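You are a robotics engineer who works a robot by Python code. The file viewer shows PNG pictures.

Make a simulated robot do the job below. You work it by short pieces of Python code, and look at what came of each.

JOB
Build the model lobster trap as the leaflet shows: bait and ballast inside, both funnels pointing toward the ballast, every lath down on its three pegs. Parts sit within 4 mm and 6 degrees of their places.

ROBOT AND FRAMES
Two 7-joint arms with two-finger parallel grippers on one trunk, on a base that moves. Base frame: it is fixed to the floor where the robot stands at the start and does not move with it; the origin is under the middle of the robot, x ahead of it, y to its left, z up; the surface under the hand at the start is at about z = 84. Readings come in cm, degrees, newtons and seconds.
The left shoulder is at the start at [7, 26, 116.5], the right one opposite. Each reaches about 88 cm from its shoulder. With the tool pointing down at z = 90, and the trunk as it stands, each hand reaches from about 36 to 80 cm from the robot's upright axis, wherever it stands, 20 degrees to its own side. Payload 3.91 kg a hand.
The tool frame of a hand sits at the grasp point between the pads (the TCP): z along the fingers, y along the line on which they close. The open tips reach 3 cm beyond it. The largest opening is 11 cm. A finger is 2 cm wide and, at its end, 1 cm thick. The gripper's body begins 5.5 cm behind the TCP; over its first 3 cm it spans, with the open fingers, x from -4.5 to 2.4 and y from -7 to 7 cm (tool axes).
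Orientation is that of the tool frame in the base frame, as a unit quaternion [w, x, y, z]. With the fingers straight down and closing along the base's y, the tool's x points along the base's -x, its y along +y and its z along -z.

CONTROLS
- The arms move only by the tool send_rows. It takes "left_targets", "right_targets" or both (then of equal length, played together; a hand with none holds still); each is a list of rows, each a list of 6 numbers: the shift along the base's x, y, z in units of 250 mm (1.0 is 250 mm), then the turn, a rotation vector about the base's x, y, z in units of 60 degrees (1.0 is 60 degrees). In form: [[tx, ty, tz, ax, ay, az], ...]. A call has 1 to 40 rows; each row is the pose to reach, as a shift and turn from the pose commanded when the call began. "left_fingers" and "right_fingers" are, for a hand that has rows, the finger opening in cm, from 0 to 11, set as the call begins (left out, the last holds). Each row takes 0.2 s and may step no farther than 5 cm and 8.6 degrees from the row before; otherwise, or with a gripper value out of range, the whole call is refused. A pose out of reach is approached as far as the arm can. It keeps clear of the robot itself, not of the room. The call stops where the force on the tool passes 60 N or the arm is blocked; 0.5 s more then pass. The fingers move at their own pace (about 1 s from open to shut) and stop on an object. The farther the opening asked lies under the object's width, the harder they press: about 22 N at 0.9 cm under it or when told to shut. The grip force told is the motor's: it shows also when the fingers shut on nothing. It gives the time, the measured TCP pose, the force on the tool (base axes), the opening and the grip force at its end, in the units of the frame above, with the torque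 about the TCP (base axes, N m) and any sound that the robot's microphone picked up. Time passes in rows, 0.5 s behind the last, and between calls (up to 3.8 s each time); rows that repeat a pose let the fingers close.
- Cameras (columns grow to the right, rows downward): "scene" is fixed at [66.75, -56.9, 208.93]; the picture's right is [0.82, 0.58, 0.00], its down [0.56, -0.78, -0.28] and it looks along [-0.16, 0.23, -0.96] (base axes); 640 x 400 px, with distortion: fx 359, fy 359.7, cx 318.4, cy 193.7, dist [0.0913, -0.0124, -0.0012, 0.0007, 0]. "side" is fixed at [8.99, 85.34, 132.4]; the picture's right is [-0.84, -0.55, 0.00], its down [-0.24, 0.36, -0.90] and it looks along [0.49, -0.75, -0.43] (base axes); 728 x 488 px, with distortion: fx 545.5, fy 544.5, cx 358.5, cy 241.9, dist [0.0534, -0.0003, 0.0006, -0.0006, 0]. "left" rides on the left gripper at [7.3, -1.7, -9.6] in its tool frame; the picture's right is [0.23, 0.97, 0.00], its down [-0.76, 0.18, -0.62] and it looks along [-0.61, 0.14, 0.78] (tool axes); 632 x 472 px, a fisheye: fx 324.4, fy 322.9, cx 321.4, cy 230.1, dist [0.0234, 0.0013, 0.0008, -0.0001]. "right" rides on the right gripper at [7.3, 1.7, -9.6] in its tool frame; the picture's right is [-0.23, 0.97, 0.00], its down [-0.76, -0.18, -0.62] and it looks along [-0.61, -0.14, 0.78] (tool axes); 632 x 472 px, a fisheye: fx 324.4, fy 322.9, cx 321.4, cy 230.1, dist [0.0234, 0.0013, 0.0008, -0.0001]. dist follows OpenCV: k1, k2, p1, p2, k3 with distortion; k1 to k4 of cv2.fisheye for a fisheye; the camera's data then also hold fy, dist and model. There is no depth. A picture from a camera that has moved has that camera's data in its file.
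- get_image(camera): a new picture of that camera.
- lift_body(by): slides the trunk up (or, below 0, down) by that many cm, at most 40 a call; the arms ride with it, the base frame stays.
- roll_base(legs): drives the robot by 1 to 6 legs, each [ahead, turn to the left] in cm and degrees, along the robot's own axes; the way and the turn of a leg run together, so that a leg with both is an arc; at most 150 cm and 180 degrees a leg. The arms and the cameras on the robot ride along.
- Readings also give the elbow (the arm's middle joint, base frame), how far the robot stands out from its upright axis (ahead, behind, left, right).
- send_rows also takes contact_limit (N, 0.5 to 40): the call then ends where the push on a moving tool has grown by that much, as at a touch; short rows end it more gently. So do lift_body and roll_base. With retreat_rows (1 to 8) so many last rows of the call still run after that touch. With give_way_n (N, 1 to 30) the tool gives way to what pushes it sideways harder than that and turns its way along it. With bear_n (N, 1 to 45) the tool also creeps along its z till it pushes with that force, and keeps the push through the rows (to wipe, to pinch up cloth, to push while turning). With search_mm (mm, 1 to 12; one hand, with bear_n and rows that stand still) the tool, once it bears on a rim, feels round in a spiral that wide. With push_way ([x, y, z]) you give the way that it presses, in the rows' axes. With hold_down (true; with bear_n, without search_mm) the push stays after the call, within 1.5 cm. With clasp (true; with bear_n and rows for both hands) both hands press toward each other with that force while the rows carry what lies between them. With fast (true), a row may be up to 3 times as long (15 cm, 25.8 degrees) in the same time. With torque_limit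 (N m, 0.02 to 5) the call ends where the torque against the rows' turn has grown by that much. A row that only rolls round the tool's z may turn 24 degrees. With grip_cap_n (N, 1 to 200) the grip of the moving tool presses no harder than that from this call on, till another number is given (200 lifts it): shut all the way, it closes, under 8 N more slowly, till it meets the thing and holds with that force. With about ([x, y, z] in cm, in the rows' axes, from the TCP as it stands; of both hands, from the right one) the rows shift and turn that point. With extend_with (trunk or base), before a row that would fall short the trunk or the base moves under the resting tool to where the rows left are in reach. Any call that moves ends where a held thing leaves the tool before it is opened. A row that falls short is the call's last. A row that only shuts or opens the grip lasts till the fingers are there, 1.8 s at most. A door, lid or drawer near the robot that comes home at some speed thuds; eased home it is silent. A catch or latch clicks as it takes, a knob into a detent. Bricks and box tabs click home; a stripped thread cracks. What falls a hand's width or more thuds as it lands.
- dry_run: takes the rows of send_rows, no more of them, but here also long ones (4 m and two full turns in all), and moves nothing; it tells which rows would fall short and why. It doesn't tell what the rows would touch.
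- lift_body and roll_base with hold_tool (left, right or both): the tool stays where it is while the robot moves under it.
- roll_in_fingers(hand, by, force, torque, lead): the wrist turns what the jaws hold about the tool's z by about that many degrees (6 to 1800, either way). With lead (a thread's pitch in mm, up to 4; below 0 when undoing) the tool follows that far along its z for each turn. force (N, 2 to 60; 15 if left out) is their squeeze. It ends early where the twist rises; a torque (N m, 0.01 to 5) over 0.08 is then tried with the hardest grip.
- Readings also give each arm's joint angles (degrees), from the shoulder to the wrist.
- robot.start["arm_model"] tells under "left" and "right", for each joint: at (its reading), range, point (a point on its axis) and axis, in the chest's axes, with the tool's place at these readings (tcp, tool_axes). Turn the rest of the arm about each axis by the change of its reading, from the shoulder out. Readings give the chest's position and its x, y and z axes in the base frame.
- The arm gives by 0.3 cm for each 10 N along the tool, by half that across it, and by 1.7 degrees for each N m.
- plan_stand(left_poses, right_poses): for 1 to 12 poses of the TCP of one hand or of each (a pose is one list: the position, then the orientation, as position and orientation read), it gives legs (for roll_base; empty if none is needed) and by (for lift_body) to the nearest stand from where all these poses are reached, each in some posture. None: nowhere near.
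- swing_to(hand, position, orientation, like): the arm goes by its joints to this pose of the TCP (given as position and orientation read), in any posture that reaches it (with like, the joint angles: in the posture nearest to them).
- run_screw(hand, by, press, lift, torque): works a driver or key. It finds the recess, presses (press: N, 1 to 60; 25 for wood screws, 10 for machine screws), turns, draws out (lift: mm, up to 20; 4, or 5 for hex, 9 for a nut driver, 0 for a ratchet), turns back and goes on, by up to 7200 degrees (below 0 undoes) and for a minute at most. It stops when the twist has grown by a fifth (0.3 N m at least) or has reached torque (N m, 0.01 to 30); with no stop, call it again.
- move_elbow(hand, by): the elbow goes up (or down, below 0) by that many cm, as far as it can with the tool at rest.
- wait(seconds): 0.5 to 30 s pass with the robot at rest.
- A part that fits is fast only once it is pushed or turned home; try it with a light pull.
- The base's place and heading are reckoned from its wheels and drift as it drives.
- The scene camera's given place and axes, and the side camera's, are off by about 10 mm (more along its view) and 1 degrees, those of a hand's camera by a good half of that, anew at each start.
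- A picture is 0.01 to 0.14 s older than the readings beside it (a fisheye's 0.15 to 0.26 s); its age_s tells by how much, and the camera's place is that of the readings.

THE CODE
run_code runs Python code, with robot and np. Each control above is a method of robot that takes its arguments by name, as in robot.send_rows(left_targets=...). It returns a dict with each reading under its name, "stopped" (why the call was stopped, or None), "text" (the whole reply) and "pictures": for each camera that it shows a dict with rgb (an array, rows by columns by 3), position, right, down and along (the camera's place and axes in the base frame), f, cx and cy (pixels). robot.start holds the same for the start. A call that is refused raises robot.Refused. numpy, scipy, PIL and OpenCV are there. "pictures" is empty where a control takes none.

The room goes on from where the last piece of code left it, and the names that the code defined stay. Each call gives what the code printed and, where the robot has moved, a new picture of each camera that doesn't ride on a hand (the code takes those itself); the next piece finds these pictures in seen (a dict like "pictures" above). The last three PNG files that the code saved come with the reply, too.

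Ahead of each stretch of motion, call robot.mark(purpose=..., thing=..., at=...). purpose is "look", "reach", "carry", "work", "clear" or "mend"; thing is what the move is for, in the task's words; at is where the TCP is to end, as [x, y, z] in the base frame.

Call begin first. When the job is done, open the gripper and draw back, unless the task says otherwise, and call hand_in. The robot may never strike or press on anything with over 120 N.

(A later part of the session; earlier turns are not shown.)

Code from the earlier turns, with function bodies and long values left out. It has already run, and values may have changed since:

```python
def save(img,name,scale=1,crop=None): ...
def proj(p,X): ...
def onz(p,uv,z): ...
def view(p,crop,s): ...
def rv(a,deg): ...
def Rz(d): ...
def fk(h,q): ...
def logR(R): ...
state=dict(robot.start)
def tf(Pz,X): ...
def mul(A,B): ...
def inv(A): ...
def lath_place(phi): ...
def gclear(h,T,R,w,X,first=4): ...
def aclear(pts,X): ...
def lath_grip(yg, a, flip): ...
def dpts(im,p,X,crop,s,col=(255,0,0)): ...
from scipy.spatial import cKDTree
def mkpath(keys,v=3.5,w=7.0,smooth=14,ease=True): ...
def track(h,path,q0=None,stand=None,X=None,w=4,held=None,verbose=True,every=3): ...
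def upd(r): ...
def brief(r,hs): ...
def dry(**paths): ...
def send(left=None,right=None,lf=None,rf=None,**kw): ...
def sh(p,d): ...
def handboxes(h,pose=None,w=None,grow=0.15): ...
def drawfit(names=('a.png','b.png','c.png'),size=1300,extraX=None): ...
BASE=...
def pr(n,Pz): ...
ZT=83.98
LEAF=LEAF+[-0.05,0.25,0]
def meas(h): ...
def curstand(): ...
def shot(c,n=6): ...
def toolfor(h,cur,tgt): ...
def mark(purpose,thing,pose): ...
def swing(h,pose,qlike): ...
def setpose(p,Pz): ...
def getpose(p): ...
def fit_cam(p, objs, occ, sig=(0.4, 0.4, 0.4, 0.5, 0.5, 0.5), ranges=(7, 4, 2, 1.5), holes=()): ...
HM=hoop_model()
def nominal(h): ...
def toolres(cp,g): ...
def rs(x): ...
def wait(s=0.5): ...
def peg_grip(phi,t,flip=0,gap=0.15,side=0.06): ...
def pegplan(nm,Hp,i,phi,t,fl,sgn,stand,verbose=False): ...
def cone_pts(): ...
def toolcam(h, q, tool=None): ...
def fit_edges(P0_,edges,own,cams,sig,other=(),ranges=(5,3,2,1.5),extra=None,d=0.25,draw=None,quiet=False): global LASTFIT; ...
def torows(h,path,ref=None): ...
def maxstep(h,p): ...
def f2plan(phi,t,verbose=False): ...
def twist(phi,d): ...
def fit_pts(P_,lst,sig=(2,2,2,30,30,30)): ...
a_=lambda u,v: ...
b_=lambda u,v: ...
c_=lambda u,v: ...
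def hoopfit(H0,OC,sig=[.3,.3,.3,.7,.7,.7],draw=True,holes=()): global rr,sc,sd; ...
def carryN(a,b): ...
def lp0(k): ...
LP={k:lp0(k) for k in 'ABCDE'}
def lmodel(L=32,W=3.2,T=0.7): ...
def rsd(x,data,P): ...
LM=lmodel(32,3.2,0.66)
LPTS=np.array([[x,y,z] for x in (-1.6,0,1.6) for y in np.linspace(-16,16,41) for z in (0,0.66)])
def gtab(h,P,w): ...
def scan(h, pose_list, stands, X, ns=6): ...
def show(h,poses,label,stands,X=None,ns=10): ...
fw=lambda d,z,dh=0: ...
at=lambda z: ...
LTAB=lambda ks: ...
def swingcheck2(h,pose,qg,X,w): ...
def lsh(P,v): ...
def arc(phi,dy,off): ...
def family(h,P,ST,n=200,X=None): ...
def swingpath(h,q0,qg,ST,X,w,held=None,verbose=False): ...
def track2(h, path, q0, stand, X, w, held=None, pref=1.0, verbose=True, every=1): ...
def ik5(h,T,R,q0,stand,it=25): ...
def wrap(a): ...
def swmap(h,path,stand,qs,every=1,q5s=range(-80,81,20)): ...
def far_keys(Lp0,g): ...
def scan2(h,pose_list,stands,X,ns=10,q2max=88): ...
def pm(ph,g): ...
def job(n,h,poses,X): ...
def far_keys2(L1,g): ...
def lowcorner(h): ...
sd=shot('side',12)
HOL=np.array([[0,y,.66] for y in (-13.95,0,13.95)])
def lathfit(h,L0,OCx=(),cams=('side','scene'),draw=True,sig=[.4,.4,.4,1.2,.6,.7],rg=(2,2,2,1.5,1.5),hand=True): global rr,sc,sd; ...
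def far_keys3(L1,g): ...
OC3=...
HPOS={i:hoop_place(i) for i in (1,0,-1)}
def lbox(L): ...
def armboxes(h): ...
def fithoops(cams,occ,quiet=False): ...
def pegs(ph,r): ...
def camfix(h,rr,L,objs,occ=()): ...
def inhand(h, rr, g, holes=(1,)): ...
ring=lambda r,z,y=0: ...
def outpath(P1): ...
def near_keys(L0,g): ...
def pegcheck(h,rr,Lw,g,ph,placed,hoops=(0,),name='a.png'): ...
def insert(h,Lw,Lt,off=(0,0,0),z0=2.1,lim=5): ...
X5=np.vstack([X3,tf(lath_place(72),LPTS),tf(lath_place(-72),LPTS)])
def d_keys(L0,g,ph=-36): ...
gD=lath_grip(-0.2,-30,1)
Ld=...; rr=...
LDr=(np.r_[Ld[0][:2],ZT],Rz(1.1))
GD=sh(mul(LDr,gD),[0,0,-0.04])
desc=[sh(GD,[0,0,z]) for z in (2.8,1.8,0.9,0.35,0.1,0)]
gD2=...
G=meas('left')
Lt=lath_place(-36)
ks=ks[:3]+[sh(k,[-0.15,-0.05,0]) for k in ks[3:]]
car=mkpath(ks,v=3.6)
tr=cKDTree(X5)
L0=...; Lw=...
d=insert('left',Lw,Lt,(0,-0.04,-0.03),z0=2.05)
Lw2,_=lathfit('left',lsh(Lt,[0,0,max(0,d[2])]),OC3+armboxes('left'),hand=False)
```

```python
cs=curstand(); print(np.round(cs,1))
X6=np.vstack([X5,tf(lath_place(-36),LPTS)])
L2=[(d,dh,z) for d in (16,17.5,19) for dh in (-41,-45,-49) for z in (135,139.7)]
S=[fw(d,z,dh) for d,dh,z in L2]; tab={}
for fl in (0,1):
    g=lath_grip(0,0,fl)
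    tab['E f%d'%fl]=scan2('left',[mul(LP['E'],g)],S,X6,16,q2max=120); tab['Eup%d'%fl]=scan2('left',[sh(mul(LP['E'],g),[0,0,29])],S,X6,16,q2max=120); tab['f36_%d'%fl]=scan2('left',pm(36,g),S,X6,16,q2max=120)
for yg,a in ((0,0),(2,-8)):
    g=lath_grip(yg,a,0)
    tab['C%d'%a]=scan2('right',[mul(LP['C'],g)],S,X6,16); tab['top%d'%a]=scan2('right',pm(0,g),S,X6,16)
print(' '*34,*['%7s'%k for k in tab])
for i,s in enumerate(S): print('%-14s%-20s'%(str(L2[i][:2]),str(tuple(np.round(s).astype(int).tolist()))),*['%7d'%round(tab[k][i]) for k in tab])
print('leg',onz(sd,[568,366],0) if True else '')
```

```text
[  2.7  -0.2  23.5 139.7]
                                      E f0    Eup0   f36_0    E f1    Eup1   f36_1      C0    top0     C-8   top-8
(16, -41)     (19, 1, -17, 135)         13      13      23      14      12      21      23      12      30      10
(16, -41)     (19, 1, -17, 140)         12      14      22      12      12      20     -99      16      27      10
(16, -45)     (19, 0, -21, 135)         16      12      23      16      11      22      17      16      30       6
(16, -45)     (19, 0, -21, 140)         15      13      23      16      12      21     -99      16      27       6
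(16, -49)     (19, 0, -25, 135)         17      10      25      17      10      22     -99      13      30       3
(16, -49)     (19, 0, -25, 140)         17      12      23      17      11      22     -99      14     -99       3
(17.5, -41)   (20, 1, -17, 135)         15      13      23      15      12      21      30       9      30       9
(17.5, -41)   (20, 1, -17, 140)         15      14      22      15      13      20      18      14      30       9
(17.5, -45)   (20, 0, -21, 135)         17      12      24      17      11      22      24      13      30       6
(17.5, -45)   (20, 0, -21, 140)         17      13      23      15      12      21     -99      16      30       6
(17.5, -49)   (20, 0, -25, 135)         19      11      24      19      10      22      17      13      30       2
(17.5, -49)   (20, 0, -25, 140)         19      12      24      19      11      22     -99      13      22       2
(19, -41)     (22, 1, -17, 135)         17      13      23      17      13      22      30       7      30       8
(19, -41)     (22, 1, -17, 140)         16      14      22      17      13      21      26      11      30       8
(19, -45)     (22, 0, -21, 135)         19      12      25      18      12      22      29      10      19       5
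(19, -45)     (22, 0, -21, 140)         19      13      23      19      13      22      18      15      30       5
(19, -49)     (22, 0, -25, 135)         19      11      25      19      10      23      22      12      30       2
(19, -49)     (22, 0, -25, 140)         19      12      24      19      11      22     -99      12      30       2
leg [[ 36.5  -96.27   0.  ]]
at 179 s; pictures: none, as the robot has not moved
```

```python
LEG=(17.5,-42.5)
def standT(s): return (np.array([s[0],s[1],0.]),Rz(s[2]))
def arcstand(f,z=None):
    d,dh=LEG[0]*f,LEG[1]*f; ch=d if abs(dh)<1e-6 else 2*d/np.radians(dh)*np.sin(np.radians(dh)/2)
    return fw(ch,cs[3] if z is None else z,dh)
S2=arcstand(1); print(np.round(S2,1))
gE=lath_grip(0,0,1); GE=mul(LP['E'],gE)
ride=mul(standT(S2),inv(standT(cs)))
mid2=(np.array([64.,0.,116.5]),GE[1]); mid1=mul(inv(ride),mid2); pr('mid1',mid1)
G=meas('left'); n=Lt[1][:,2]
ret=mkpath([G,sh(G,n*2.6+[0,0.5,0]),sh(G,n*4+[0,6,4]),mid1],v=4.0,w=7.5); print(len(ret),[round(min(gclear('left',*p,4.2,X6,0)),1) for p in ret])
q,wv=track2('left',ret,state['left_joint angles'],cs,X6,4.2,pref=0.3,every=3); print(wv)
XE=np.vstack([X6,LTAB('C')])
for f in np.linspace(0,1,6):
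    s=arcstand(f); M=mul(standT(s),inv(standT(cs))); o=[]
    for h,qq,P in (('left',q,mid1),('right',np.array(state['right_joint angles']),meas('right'))):
        pts=fk(h,qq)[2]@Rz(s[2]).T+[s[0],s[1],s[3]]; o+=[np.round(mul(M,P)[0]),round(aclear(pts,XE),1),round(min(gclear(h,*mul(M,P),4.2,XE,0)),1)]
    print(np.round(s,1),*o)
appE=mkpath([mid2,sh(GE,[-8,0,29.5]),sh(GE,[1,0,28]),sh(GE,[1,0,14]),sh(GE,[0,0,3.5])],v=4.0); print(len(appE),[round(min(gclear('left',*p,4.8,XE,0)),1) for p in appE])
q2,wv=track2('left',appE+[GE],q,S2,XE,4.8,pref=0.0,every=2); print(wv)
dry(left=ret+[mul(inv(ride),p) for p in appE+[GE]])
```

```text
[ 19.8   0.5 -19.  139.7]
mid1 [ 35.65  29.34 116.5 ] [-180.     -0.    137.19]
14 [1.6, 4.3, 6.4, 7.8, 8.1, 9.8, 11.8, 14.1, 16.8, 19.9, 23.1, 26.4, 28.8, 29.9]
   0 [ 38.2 -12.1 100.3] [  49  -12 -100   99  -30  -60   30] e0.0 m11 arm15.1 grip6.5 chest7.0 held99.0 [ 28.  28. 115.]
   3 [ 36.8  -3.2 107. ] [ 69 -10 -98 118 -68 -56  86] e0.0 m13 arm22.5 grip14.0 chest5.9 held99.0 [ 34.  31. 126.]
   6 [ 36.4   7.7 110.2] [  94   -7 -107  129  -67  -36  122] e0.0 m15 arm28.6 grip20.2 chest10.2 held99.0 [ 36.  35. 141.]
   9 [ 36.   18.5 113.3] [ 105    6 -110  131  -63  -14  129] e0.0 m13 arm34.9 grip26.0 chest16.1 held99.0 [ 32.  42. 149.]
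  12 [ 35.7  28.3 116.2] [ 111   18 -112  126  -66    6  128] e0.0 m18 arm41.1 grip32.6 chest21.3 held99.0 [ 27.  49. 152.]
  13 [ 35.6  29.3 116.5] [ 111   19 -112  125  -66    8  127] e0.0 m18 arm41.9 grip33.4 chest21.9 held99.0 [ 26.  49. 152.]
[ 0.  11.4 15.1  6.5  5.2 99. ]
[  2.7  -0.2  23.5 139.7] [ 36.  29. 116.] 41.9 29.9 [ 30. -42.  98.] 23.3 12.2
[  6.    1.   15.  139.7] [ 43.  25. 116.] 36.3 25.8 [ 27. -44.  98.] 23.3 16.0
[  9.4   1.7   6.5 139.7] [ 50.  20. 116.] 31.5 21.8 [ 23. -46.  98.] 23.3 19.8
[ 12.9   1.8  -2.  139.7] [ 55.  14. 116.] 27.7 17.1 [ 20. -48.  98.] 23.3 23.5
[ 16.4   1.4 -10.5 139.7] [ 60.   7. 116.] 25.0 13.2 [ 16. -49.  98.] 23.3 27.1
[ 19.8   0.5 -19.  139.7] [ 64.   0. 116.] 23.3 10.4 [ 12. -49.  98.] 23.3 30.5
14 [8.6, 5.6, 3.4, 3.7, 3.0, 4.1, 6.2, 6.0, 4.0, 3.8, 3.9, 5.5, 4.8, 3.8]
   0 [ 65.7   0.8 116.5] [ 115   20 -119  123  -61    9  123] e0.0 m21 arm22.6 grip12.9 chest23.1 held99.0 [ 70.  22. 154.]
   2 [ 72.7   3.9 116.6] [ 115   25 -123  113  -61   13  108] e0.0 m23 arm20.5 grip11.8 chest27.4 held99.0 [ 70.  25. 153.]
   4 [ 79.9   6.3 116.2] [ 114   27 -128   98  -61   18   93] e0.0 m19 arm20.0 grip11.5 chest29.2 held99.0 [ 70.  26. 152.]
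   6 [ 86.6   6.3 113.4] [ 107   24 -126   78  -64   21   78] e0.0 m20 arm19.0 grip9.4 chest31.1 held99.0 [ 72.  24. 148.]
   8 [ 86.9   6.3 105.8] [  96   23 -122   72  -63   14   74] e0.0 m21 arm12.5 grip4.0 chest31.9 held99.0 [ 73.  23. 142.]
  10 [86.7  6.3 98.2] [  88   21 -124   65  -57   12   72] e0.0 m23 arm6.8 grip3.9 chest31.7 held99.0 [ 73.  22. 137.]
  12 [86.1  6.3 91.7] [  76   19 -114   55  -60    5   63] e0.0 m24 arm3.9 grip6.3 chest30.8 held99.0 [ 71.  21. 130.]
  14 [85.9  6.3 87.1] [  68   16 -104   41  -61    0   51] e0.0 m23 arm3.8 grip8.4 chest29.3 held99.0 [ 70.  19. 125.]
[ 0.  18.2  3.8  3.8 23.1 99. ]
DRY every row is in reach
at 179 s; pictures: scene, side
```

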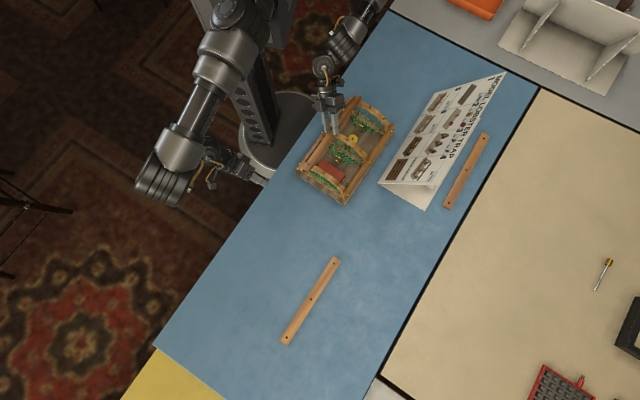

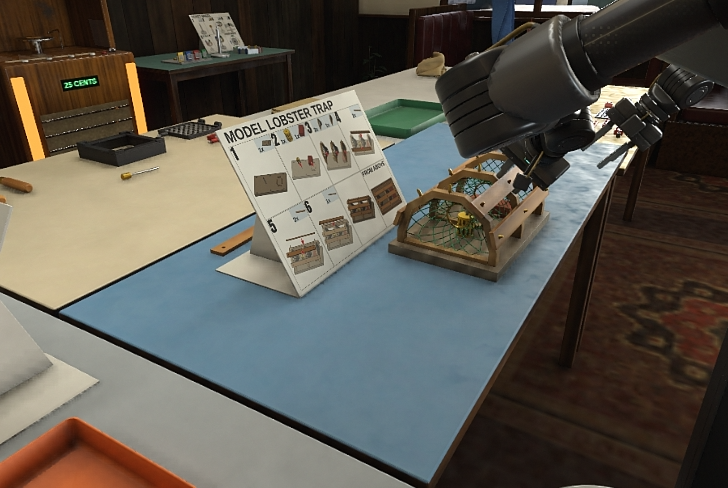

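```python
mark('clear','lath',mid1)
r=send(left=[sh(G,n*0.12)],lf=4.2)
r=send(left=ret,lf=4.6)
wait(); sd=shot('side',10); sc=shot('scene',10)
PLACED={}
def checklaths(phs,occ=()):
    for ph in phs:
        L=fit_edges(lath_place(ph),*LM,[sd,sc],[.3,.3,.3,.7,.7,.5],OC3+list(occ)+sum([lbox(lath_place(p)) for p in phs if p!=ph],[]),ranges=(2,2,1.5,1.5),quiet=True)
        PLACED[ph]=L; pr('lath %d'%ph,mul(inv(lath_place(ph)),L))
checklaths((72,-72,-36),armboxes('left')+armboxes('right')+handboxes('left'))
save(view(sd,(370,120,570,300),5),'a.png'); save(view(sc,(280,80,410,220),7),'b.png')
```

```text
t 179.9 stopped: None
  left [39.36, -13.07, 98.7] F [-0.3, -0.1, 0.5] M [0.0, -0.03, -0.01] w 4.26 g 0.1 q [58, -16, -110, 95, -25, -54, 40]
  extra {"left joints allow a turn about the tool's z of": [230.0, -80.0]}
  chest [2.94, -0.15, 139.54] base [2.45, 0.08, 22.9]
t 183.1 stopped: None
  left [35.91, 28.91, 116.47] F [0.5, -0.6, -0.9] M [0.02, 0.0, -0.01] w 4.53 g 0.0 q [109, 20, -109, 126, -70, 8, 127]
  extra {"left joints allow a turn about the tool's z of": [300.0, -40.0]}
  chest [2.87, -0.18, 139.49] base [2.45, 0.08, 22.9]
lath 72 [0.13 0.04 0.13] [-0.15 -0.26  0.32]
lath -72 [0.03 0.1  0.11] [-0.1   0.03  0.08]
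lath -36 [-0.01 -0.04  0.05] [-0.06 -0.09  0.05]
at 184 s; pictures: scene, side, a.png, b.png
```

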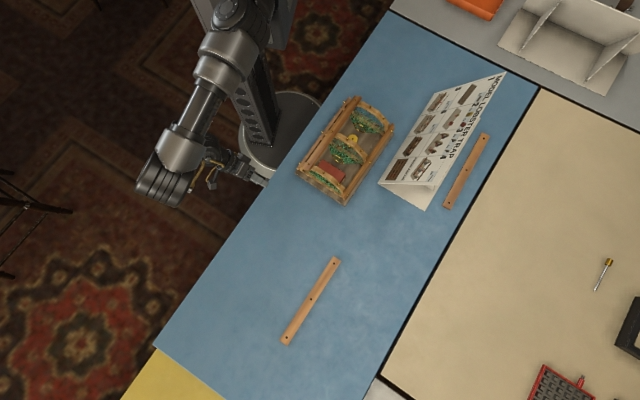

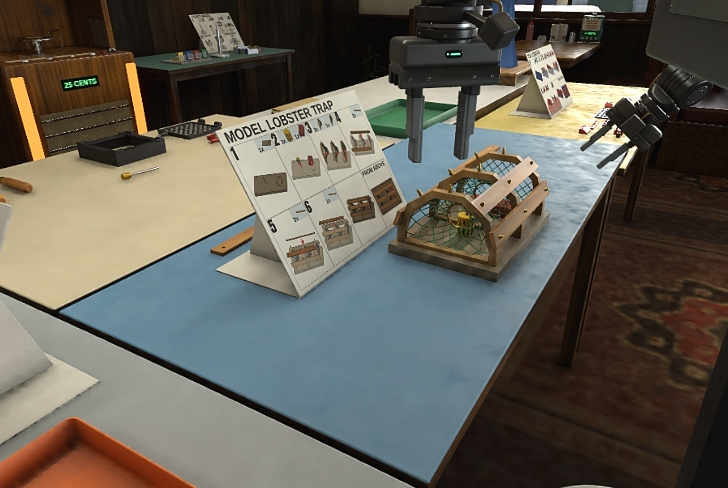

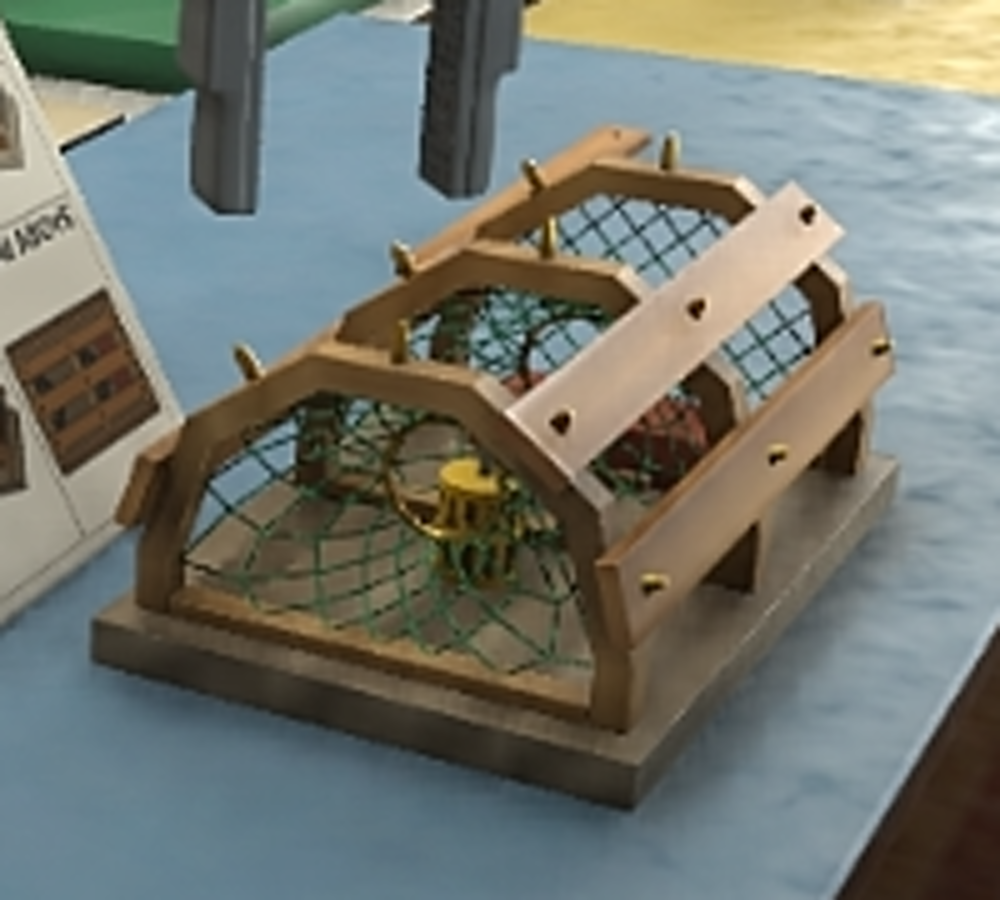

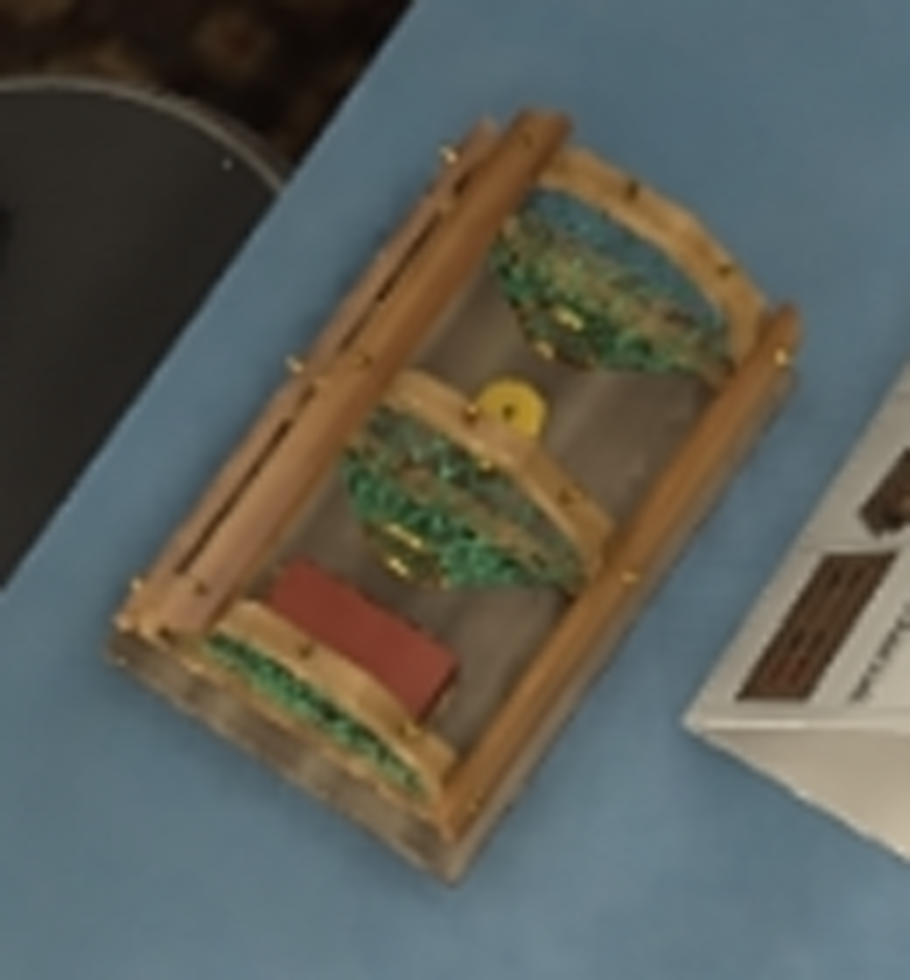

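```python
mark('reach','lath',mid2)
r=robot.roll_base(legs=[list(LEG)]); upd(r); brief(r,['left','right']); print(r['text'][:300])
wait(); ll=shot('left'); sd=shot('side',10); sc=shot('scene',10)
pr('left',meas('left')); print(np.round(curstand(),1))
c=toolcam('left',ll); im=view(c,(0,0,632,472),2)
for L in [lath_place(p) for p in (72,-72,-36)]+[LP['E'],LP['C']]: dpts(im,c,tf(L,HOL),(0,0),2,(0,255,255))
save(im,'a.png')
```

```text
t 186.1 stopped: None
  left [63.94, -0.45, 116.56] F [-0.3, 0.0, 0.0] M [-0.03, -0.01, -0.02] w 4.53 g 0.1 q [110, 20, -109, 126, -70, 8, 127]
  right [11.38, -49.0, 98.2] F [0.3, -0.3, 0.7] M [0.0, -0.01, 0.0] w 4.14 g 0.1 q [-67, 78, -53, 128, 77, -13, -32]
  chest [19.83, 0.38, 139.57] base [20.17, 0.36, -19.8]
time_s: 186.1
left_position: [63.94, -0.45, 116.56]
left_orientation: [0.001, 0.684, 0.73, 0.002]
left_wrist_force: [-0.3, 0.0, 0.0]
left_moment: [-0.03, -0.01, -0.02]
left_gripper_width: 4.53
left_grip_force: 0.1
left_joint angles: [109.5, 20.1, -109.2, 125.6, -69.8, 7.8, 127.3]
left_elbow: [71.4, 
left [ 63.89   0.14 116.45] [179.84   0.01  94.4 ]
[ 19.8   0.6 -19.  139.4]
at 187 s; pictures: scene, side, a.png
```

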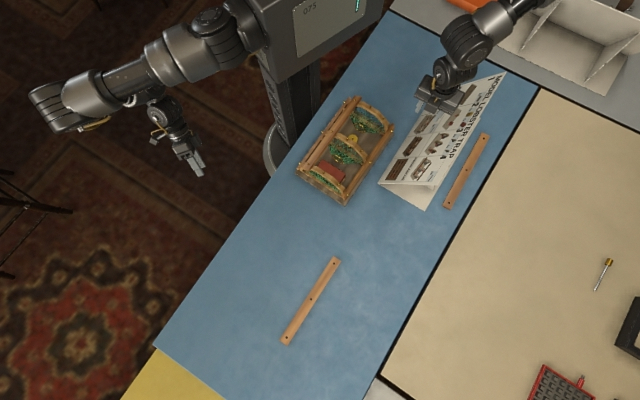

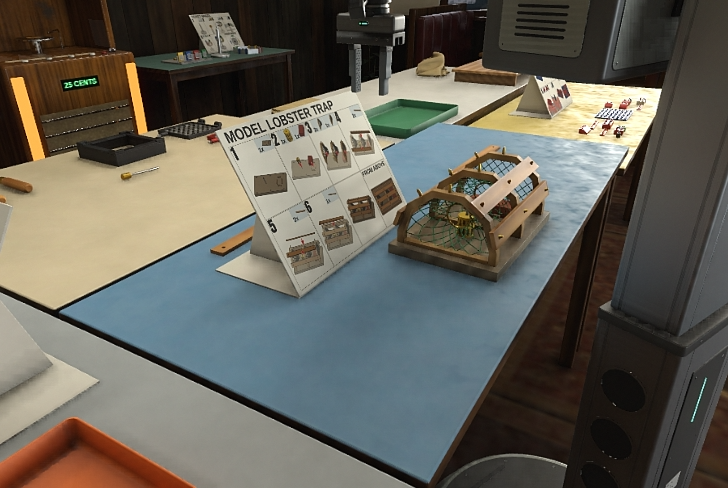

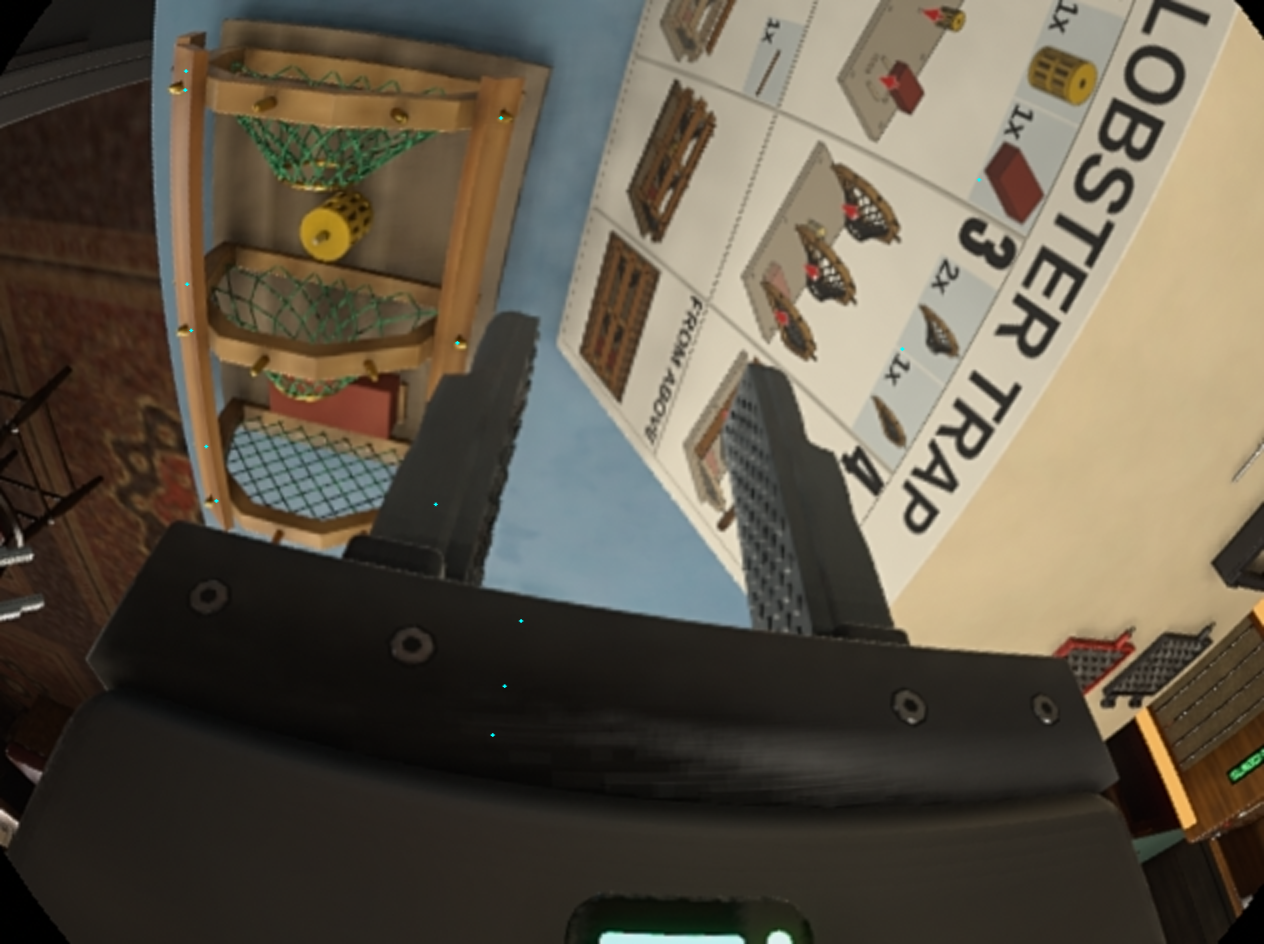

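```python
c0=toolcam('left',ll)
c1=fit_cam(c0,[(HPOS[i],HM) for i in HPOS]+[(lath_place(p),LM) for p in (72,-36)],handboxes('left')+lbox(lath_place(-72)),sig=(.5,.5,.5,.5,.5,.5),ranges=(5,3,2,1.5))
M=mul(getpose(c1),inv(getpose(c0))); print('shift at the trap',np.round(tf(M,BASE[0])-BASE[0],2),'at the hand',np.round(tf(M,meas('left')[0])-meas('left')[0],2),'turn',np.round(np.degrees(logR(M[1])),2))
tips=lambda h:tf(meas(h),np.array([[x,s*(state[h+'_gripper_width']/2+y),3] for x in (-1,1) for s in (-1,1) for y in (0,1)]))
ims=[]
for p,h in ((sd,'left'),(sc,'left'),(sc,'right')):
    uv=proj(p,tips(h)).mean(0).astype(int); crop=(uv[0]-25,uv[1]-30,uv[0]+25,uv[1]+20); im=view(p,crop,9); dpts(im,p,tips(h),crop,9); ims.append(im)
save(np.hstack(ims),'a.png')
ST=curstand()
for q,pts in family('left',GE,ST,120): print(np.round(q),np.round(pts[3]),round(aclear(pts,XE),1))
```

```text
fit d [ 0.13  0.07 -0.08  0.18 -0.31 -0.  ] n [1634] med px [0.4]
shift at the trap [ 0.14 -0.15 -0.14] at the hand [-0.06 -0.04 -0.08] turn [-0.09 -0.28  0.19]
[ 54.  15. -47.  33. -71. -42.  21.] [ 67.  20. 119.] 1.1
[ 61.  16. -74.  35. -70. -21.  34.] [ 68.  20. 122.] 3.0
[ 48.  13. -25.  36. -69. -61.   8.] [ 65.  20. 117.] -1.5
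[ 66.  16. -95.  39. -65.  -5.  47.] [ 69.  19. 124.] 3.9
[ 43.  10. -10.  41. -63. -74.  -4.] [ 63.  20. 114.] -3.8
[  69.   16. -107.   43.  -60.    2.   54.] [ 70.  19. 125.] 3.8
[  75.   14. -128.   49.  -48.   13.   68.] [ 71.  18. 128.] 2.6
[ 37.   6.   2.  50. -47. -85. -24.] [ 60.  18. 111.] -2.3
[  79.   12. -142.   53.  -37.   19.   79.] [ 71.  17. 130.] 1.7
[ 33.   2.   3.  57. -22. -90. -48.] [ 57.  17. 109.] -3.4
[ 32.   1.   2.  58.  -7. -90. -61.] [ 57.  16. 109.] -3.9
[ 32.   0.   1.  58.   2. -90. -69.] [ 56.  16. 109.] -4.0
[ 33.  -1.  -1.  57.  16. -90. -81.] [ 56.  15. 109.] -3.7
[ 34.  -2.  -2.  54.  33. -88. -96.] [ 57.  14. 110.] -3.5
[ 80. -10. 145.  54.  35.  20. 144.] [ 68.   7. 130.] 2.5
[  36.   -4.   -1.   51.   43.  -86. -106.] [ 57.  12. 111.] -3.5
[ 75. -13. 127.  49.  49.  13. 158.] [ 67.   6. 128.] 3.2
[ 70. -14. 110.  44.  59.   4. 170.] [ 66.   6. 126.] 3.2
[  44.   -9.   13.   40.   64.  -72. -133.] [ 60.   9. 115.] -3.8
[  48.  -11.   24.   36.   68.  -63. -141.] [ 61.   8. 116.] -3.4
[  61.  -15.   75.   35.   70.  -21. -169.] [ 64.   6. 122.] 1.9
[  52.  -13.   38.   34.   71.  -51. -150.] [ 62.   7. 118.] -1.5
[  57.  -14.   59.   33.   71.  -33. -161.] [ 63.   6. 121.] 0.7
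at 187 s; pictures: a.png
```

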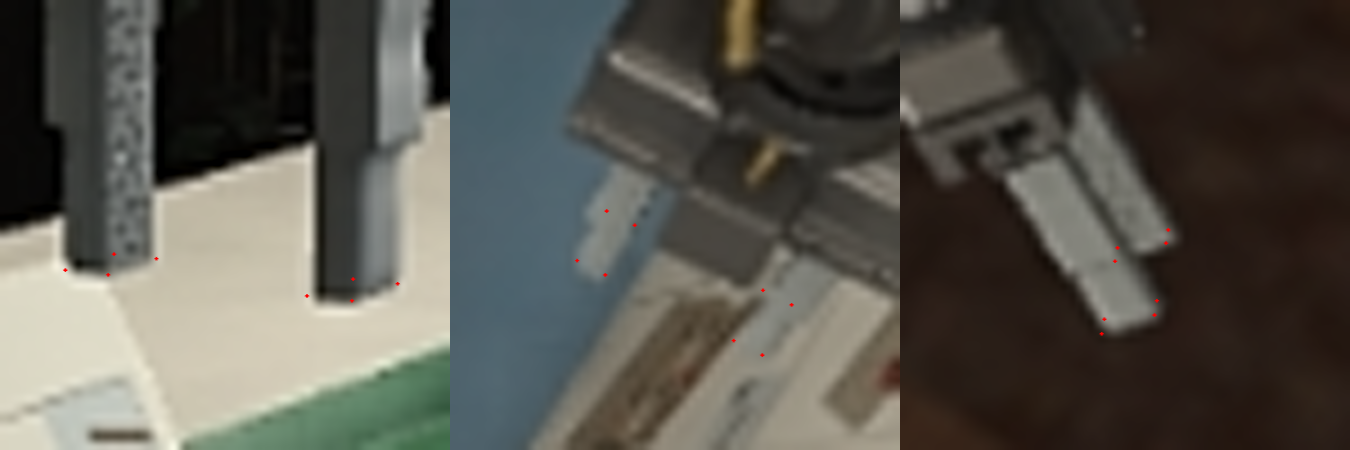

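```python
LP['E']=(np.array([85.98,6.27,ZT]),Rz(4.55)); LP['C']=(np.array([66.68,-62.2,ZT]),Rz(1.57))
GE=mul(LP['E'],gE)
appE=mkpath([meas('left'),sh(GE,[-8,0,29.5]),sh(GE,[1,0,28]),sh(GE,[1,0,16]),sh(GE,[0.7,0,9])],v=4.0); print(len(appE),[float(round(min(gclear('left',*p,4.8,XE,0)),1)) for p in appE])
def top_keys(L0,g):
    ks=[L0,sh(L0,[0,0,3]),(np.array([61.,-55.,96.]),Rz(1.3)),(np.array([52.,-42.,102.5]),Rz(1.2)),arc(0,-6,4.3),arc(0,0,2.3)]
    return [mul(k,g) for k in ks]
X7=np.vstack([X6,tf(lath_place(36),LPTS)])
for yg,a in ((0,0),(1,-3),(2,-5)):
    gC=lath_grip(yg,a,0); GC=mul(LP['C'],gC)
    appC=mkpath([meas('right'),sh(GC,[-10,2,9]),sh(GC,[0,0,3.5])],v=4.3,w=7.5)
    q,wv=track2('right',appC+[GC],state['right_joint angles'],ST,X7,4.8,verbose=False); print(yg,a,len(appC),np.round(q),wv)
    car=mkpath(top_keys(LP['C'],gC),v=4.0)
    q2,wv=track2('right',car,q,ST,X7,3.2,tf(inv(gC),LPTS),pref=0.3,verbose=False); print('   ',len(car),np.round(q2),wv)
    dry(right=appC+[GC]+car+[mul(lath_place(0),gC)])
dry(left=appE+[GE])
```

```text
13 [8.7, 5.8, 3.6, 3.5, 3.1, 3.6, 5.9, 6.0, 4.6, 3.9, 3.7, 4.4, 4.9]
0 0 15 [  73.   20. -145.   29.  -31.   38.   20.] [ 2.3  2.  17.6 21.8 24.  99. ]
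    17 [  94.   -5. -119.  128.  -64.  -15.  109.] [ 0.7  2.  17.7  9.4 11.5  0.8]
DRY right hand would fall short: row 21, 22, 23, 24, 25, 26, 27, 28, 29, 30, 31, 32, 33, 34 (row 21: joint 6 at its end (1 is at the shoulder); short by 1.1 cm and 0.0 degrees; another posture of the arm reaches the last pose; with extend_with the robot looks for a place from which the rows are in reach)
1 -3 15 [  70.   16. -145.   22.  -37.   37.   16.] [ 0.6  2.  17.2 21.  23.8 99. ]
    17 [  93.   -9. -118.  126.  -68.  -12.  112.] [ 0.   6.2 17.9  9.5 10.8  0.8]
DRY every row is in reach
2 -5 15 [  67.   13. -141.   14.  -44.   36.    9.] [ 0.   6.4 16.9 20.2 23.2 99. ]
    17 [  92.  -12. -116.  124.  -71.  -11.  114.] [ 0.  11.2 18.1  9.7 10.2  0.8]
DRY every row is in reach
DRY every row is in reach
at 187 s; pictures: scene, side
```

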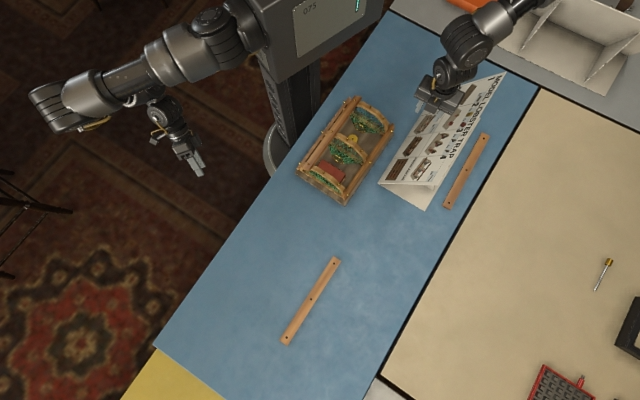

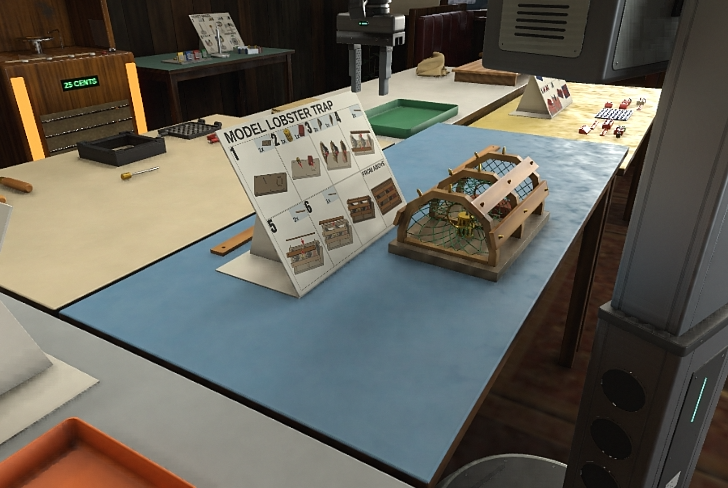

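```python
mark('reach','lath',appE[-1])
r=send(left=appE,lf=4.8); wait(); ll=shot('left')
def armpts(h): 
    ST=curstand(); return fk(h,np.array(state[h+'_joint angles']))[2]@Rz(ST[2]).T+[ST[0],ST[1],ST[3]]
print('arm clearance',round(aclear(armpts('left'),XE),1))
Le=fit_edges(LP['E'],*LM,[toolcam('left',ll)],[.4,.4,.2,.5,.5,1.0],handboxes('left'),ranges=(8,5,3,2,1.5)); pr('E in hand cam',Le); pr('E',LP['E'])
c=toolcam('left',ll); im=view(c,(0,0,632,472),2); dpts(im,c,tf(Le,HOL),(0,0),2,(0,255,255)); dpts(im,c,LEAF[LEAF[:,0]>76],(0,0),2); save(im,'a.png')
q,wv=track('left',[sh(GE,[0,0,z]) for z in (7,5,3,1.5,0)],X=XE,w=4.8,every=1)
```

```text
t 189.6 stopped: None
  left [86.78, 5.28, 96.2] F [0.8, 1.1, -0.1] M [-0.01, 0.02, -0.02] w 4.74 g 0.0 q [86, 20, -126, 64, -55, 12, 72]
  extra {"left joints allow a turn about the tool's z of": [250.0, -120.0]}
  chest [19.91, 0.35, 139.46] base [20.17, 0.36, -19.8]
arm clearance 5.6
fit d [-0.17  0.31  0.03 -0.02  0.51  0.15] n [291] med px [0.11]
E in hand cam [85.78  6.56 84.01] [-0.02  0.51  4.7 ]
E [85.98  6.27 83.98] [0.   0.   4.55]
   0 [86.   6.3 94.1] [  82   20 -120   61  -57    8   69] e0.0 m27 arm4.3 grip5.3 chest31.3 held99.0 [ 72.  21. 133.]
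   1 [86.   6.3 92.1] [  78   20 -116   57  -59    6   65] e0.0 m25 arm3.9 grip6.0 chest30.9 held99.0 [ 72.  21. 130.]
   2 [86.   6.3 90.1] [  74   19 -113   52  -59    5   61] e0.0 m25 arm3.9 grip7.1 chest30.4 held99.0 [ 71.  20. 128.]
   3 [86.   6.3 88.6] [  72   17 -110   47  -59    4   58] e0.0 m25 arm4.2 grip7.8 chest29.9 held99.0 [ 71.  20. 127.]
   4 [86.   6.3 87.1] [  69   16 -108   43  -59    3   54] e0.0 m25 arm3.7 grip8.4 chest29.4 held99.0 [ 70.  19. 125.]
at 190 s; pictures: scene, side, a.png
```

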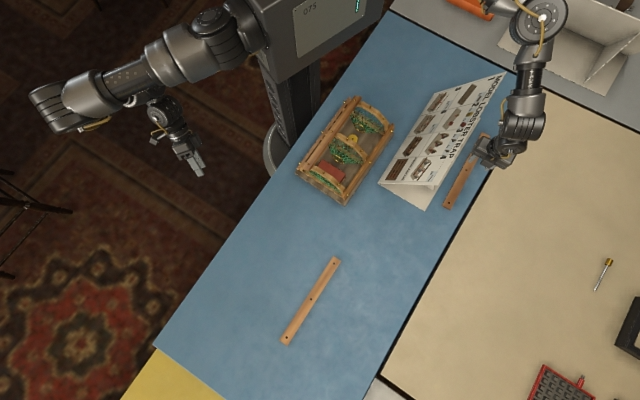

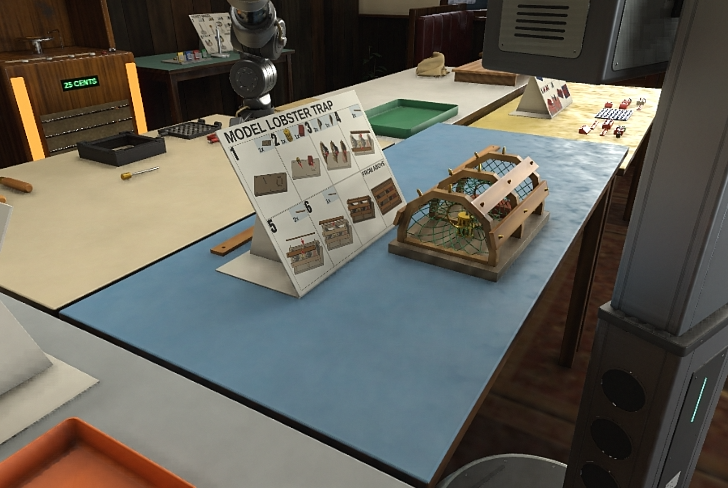

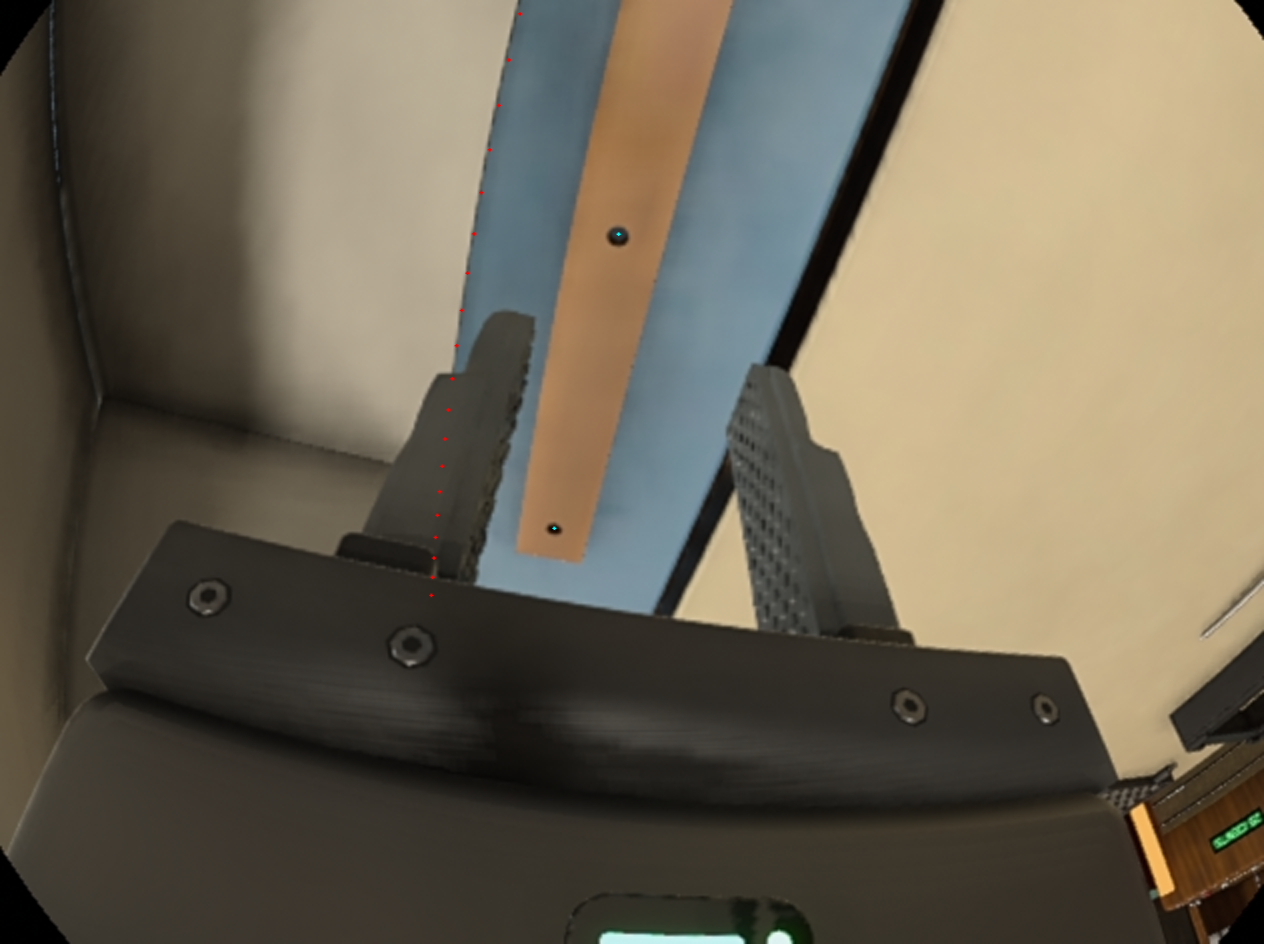

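```python
LEr=(np.r_[Le[0][:2],ZT]+[0,-0.05,0],Rz(4.65)); GE=sh(mul(LEr,gE),[0,0,-0.04])
mark('reach','lath',GE)
r=send(left=[sh(GE,[0.5,0,7]),sh(GE,[0.15,0,4.5]),sh(GE,[0,0,3])]); a_=aclear(armpts('left'),XE); print('arm clearance',round(a_,1))
if a_>2.5:
    r=send(left=[sh(GE,[0,0,z]) for z in (2.0,1.0,0.35,0.1,0)],contact_limit=3); print('low corner',lowcorner('left'),'arm',round(aclear(armpts('left'),XE),1))
    if lowcorner('left')<84.2 and abs(r['left_wrist_force'][2])<4:
        r=send(left=[meas('left')],lf=0); wait(); ll=shot('left'); G=meas('left'); print('low corner',lowcorner('left'))
        gE2=inhand('left',ll,mul(inv(LEr),G),holes=(1,)); pr('grip',gE2); pr('by readings',mul(inv(LEr),G))
        drawfit(names=('a.png',),size=1000,extraX=tf(inv(gE2),HOL[1:2]))
```

```text
t 191.1 stopped: None
  left [85.96, 5.56, 89.87] F [-0.3, -0.1, -0.1] M [0.03, -0.01, 0.0] w 4.74 g 0.0 q [79, 18, -126, 56, -50, 11, 70]
  extra {"left joints allow a turn about the tool's z of": [250.0, -360.0]}
  chest [19.91, 0.3, 139.46] base [20.17, 0.36, -19.8]
arm clearance 3.8
t 192.9 stopped: None
  left [86.05, 5.31, 87.21] F [-0.1, -0.2, 0.2] M [0.0, -0.01, 0.01] w 4.74 g 0.0 q [75, 15, -127, 50, -48, 12, 68]
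  extra {"left joints allow a turn about the tool's z of": [250.0, -360.0]}
  chest [19.91, 0.33, 139.45] base [20.17, 0.36, -19.8]
low corner 84.19 arm 2.5
t 193.7 stopped: None
  left [86.05, 5.28, 87.21] F [-0.2, -0.3, 0.7] M [0.01, 0.01, -0.02] w 3.15 g 22.0 q [75, 15, -127, 50, -48, 12, 68]
  extra {'left_mean force': [0.12, 0.05, 0.36], 'right_mean force': [-0.42, -0.05, -0.35], "left joints allow a turn about the tool's z of": [250.0, -360.0]}
  chest [19.89, 0.34, 139.46] base [20.17, 0.36, -19.8]
low corner 84.2
fit d [ 0.08 -0.23  0.04  0.04  0.01 -0.02] n [98] med px [0.09]
grip [-0.02  0.    3.19] [179.83   0.21  89.77]
by readings [ 0.06 -0.23  3.23] [179.84   0.17  89.75]
at 194 s; pictures: scene, side, a.png
```

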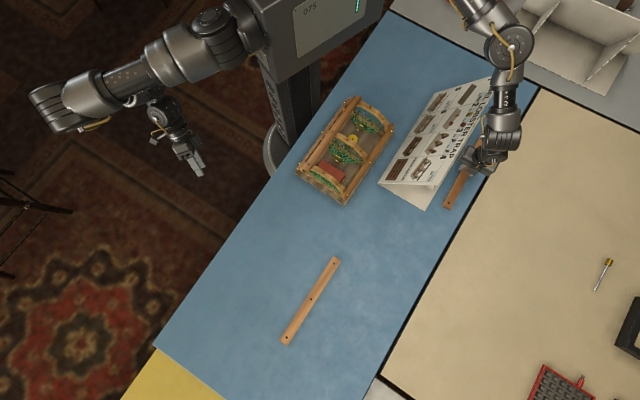

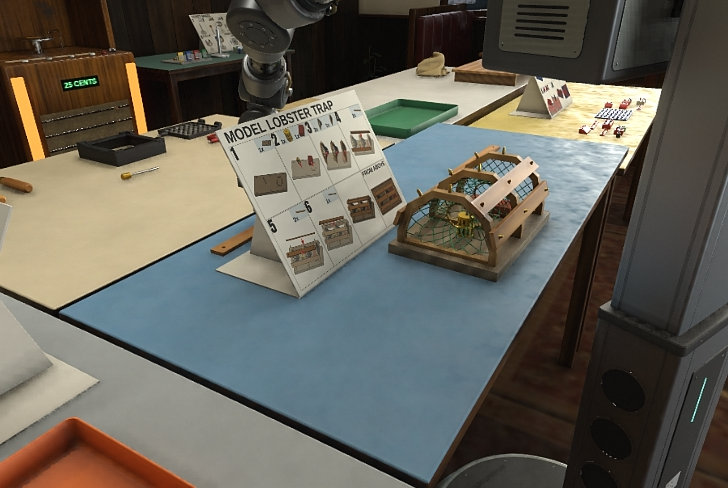

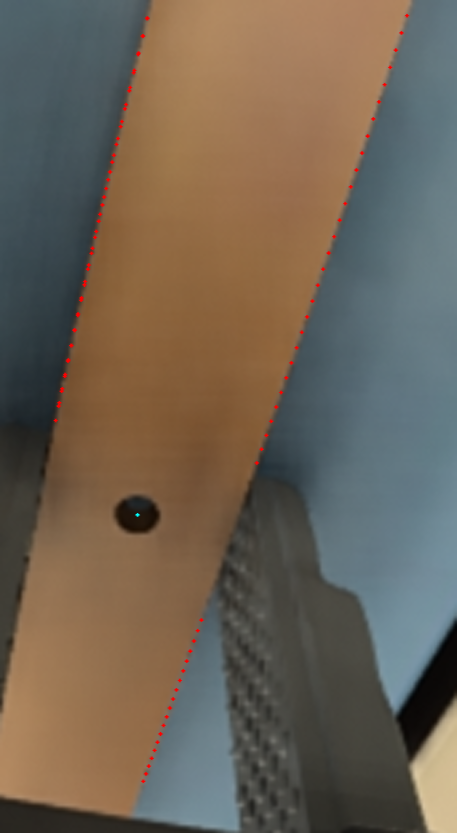

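```python
G=meas('left'); L0=mul(G,inv(gE2)); Lt=lath_place(36)
ks=[L0,sh(L0,[0.3,0,3]),sh(L0,[0.8,0,14]),(np.array([86.,5.5,113.8]),Rz(3.5)),(np.array([73.,0.,114.6]),Rz(2.5)@rv([0,1,0],8)),(np.array([59.,-10.,106.5]),lath_place(30)[1]),arc(36,0,4.2),arc(36,0,2.3)]
car=mkpath([mul(k,gE2) for k in ks],v=3.8); tr=cKDTree(XE); print(len(car),[float(round(tr.query(tf(mul(p,inv(gE2)),LPTS))[0].min(),1)) for p in car])
q,wv=track('left',car,X=XE,w=3.2,every=3); print(wv)
hc=min(tr.query(tf(mul(p,inv(gE2)),LPTS))[0].min() for p in car[:-3])
if dry(left=car+[mul(Lt,gE2)]) and hc>2.5 and wv[2]>2.5 and wv[3]>2.5:
    mark('carry','lath',car[-1])
    r=send(left=car); wait()
    L0=mul(meas('left'),inv(gE2)); pr('expected',mul(inv(Lt),L0))
    ll=shot('left'); gE3=inhand('left',ll,gE2); pr('grip',gE3)
    PL=[lath_place(p) for p in (72,-72,-36)]
    Lw,_=lathfit('left',L0,OC3+armboxes('left')+sum([lbox(L) for L in PL],[]),hand=False)
    pr('rel target',mul(inv(Lt),Lw))
    pegcheck('left',ll,Lw,gE2,36,PL,hoops=(0,),name='c.png')
```

```text
21 [3.3, 6.1, 9.5, 13.0, 11.2, 9.3, 7.7, 7.3, 6.2, 4.3, 4.1, 4.2, 5.7, 7.3, 8.9, 10.5, 11.0, 7.7, 4.3, 1.9, 0.8]
   0 [86.   6.3 89. ] [  75   17 -120   51  -54    9   64] e0.0 m27 arm4.1 grip7.6 chest30.2 held99.0 [ 71.  20. 129.]
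   3 [ 86.6   6.3 100. ] [  84   24 -109   65  -68    4   66] e0.0 m16 arm7.7 grip3.5 chest32.0 held99.0 [ 73.  23. 135.]
   6 [ 86.2   5.8 110.9] [  98   26 -112   75  -74   11   72] e0.0 m10 arm16.5 grip6.9 chest31.9 held99.0 [ 73.  25. 143.]
   9 [ 80.5   3.1 117.3] [ 108   24 -115   89  -73   20   85] e0.0 m11 arm21.2 grip12.8 chest29.8 held99.0 [ 71.  24. 149.]
  12 [ 71.   -1.8 116.2] [ 107   20 -113  100  -68   25  101] e0.0 m16 arm19.5 grip10.1 chest28.2 held99.0 [ 71.  21. 149.]
  15 [ 63.4  -7.8 111.1] [  98   12 -110   96  -64   30  106] e0.0 m20 arm14.0 grip7.2 chest28.1 held99.0 [ 72.  16. 143.]
  18 [ 57.5 -12.6 103.5] [  85    4 -110   86  -61   30  104] e0.0 m23 arm7.9 grip7.3 chest27.0 held99.0 [ 70.  10. 135.]
  20 [ 55.7 -13.4 100.5] [  80    2 -110   83  -61   28  102] e0.0 m23 arm7.3 grip7.2 chest26.8 held99.0 [ 70.   9. 132.]
[ 0.   9.6  4.1  3.4 26.8 99. ]
DRY every row is in reach
t 198.8 stopped: None
  left [55.7, -13.91, 100.29] F [1.6, 0.7, -0.1] M [0.0, 0.03, 0.01] w 3.15 g 21.8 q [81, 2, -112, 84, -59, 29, 103]
  extra {"left joints allow a turn about the tool's z of": [300.0, -80.0]}
  chest [19.91, 0.34, 139.46] base [20.17, 0.36, -19.8]
expected [0.   0.19 2.09] [ 0.   -0.01  0.03]
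fit d [-0.01 -0.09  0.01 -0.09 -0.03 -0.09] n [97] med px [0.17]
grip [-0.01  0.09  3.18] [179.86   0.12  89.86]
fit d [ 0.15  0.    0.26 -0.02  0.05 -0.35] n [352, 304] med px [0.38, 0.33]
fixed cams [ 53.96 -13.27  97.83] [-0.25 36.03  0.76]
rel target [0.15 0.19 2.34] [-0.01  0.03 -0.32]
fit d [-0.05  0.16 -0.04 -0.14 -0.12 -0.07] n [271] med px [0.28]
hoop 0 peg tip in the lath frame [-0.21 -0.11 -0.79] fixed cams say [-0.1  -0.17 -0.88]
at 199 s; pictures: scene, side, a.png, b.png, c.png
```

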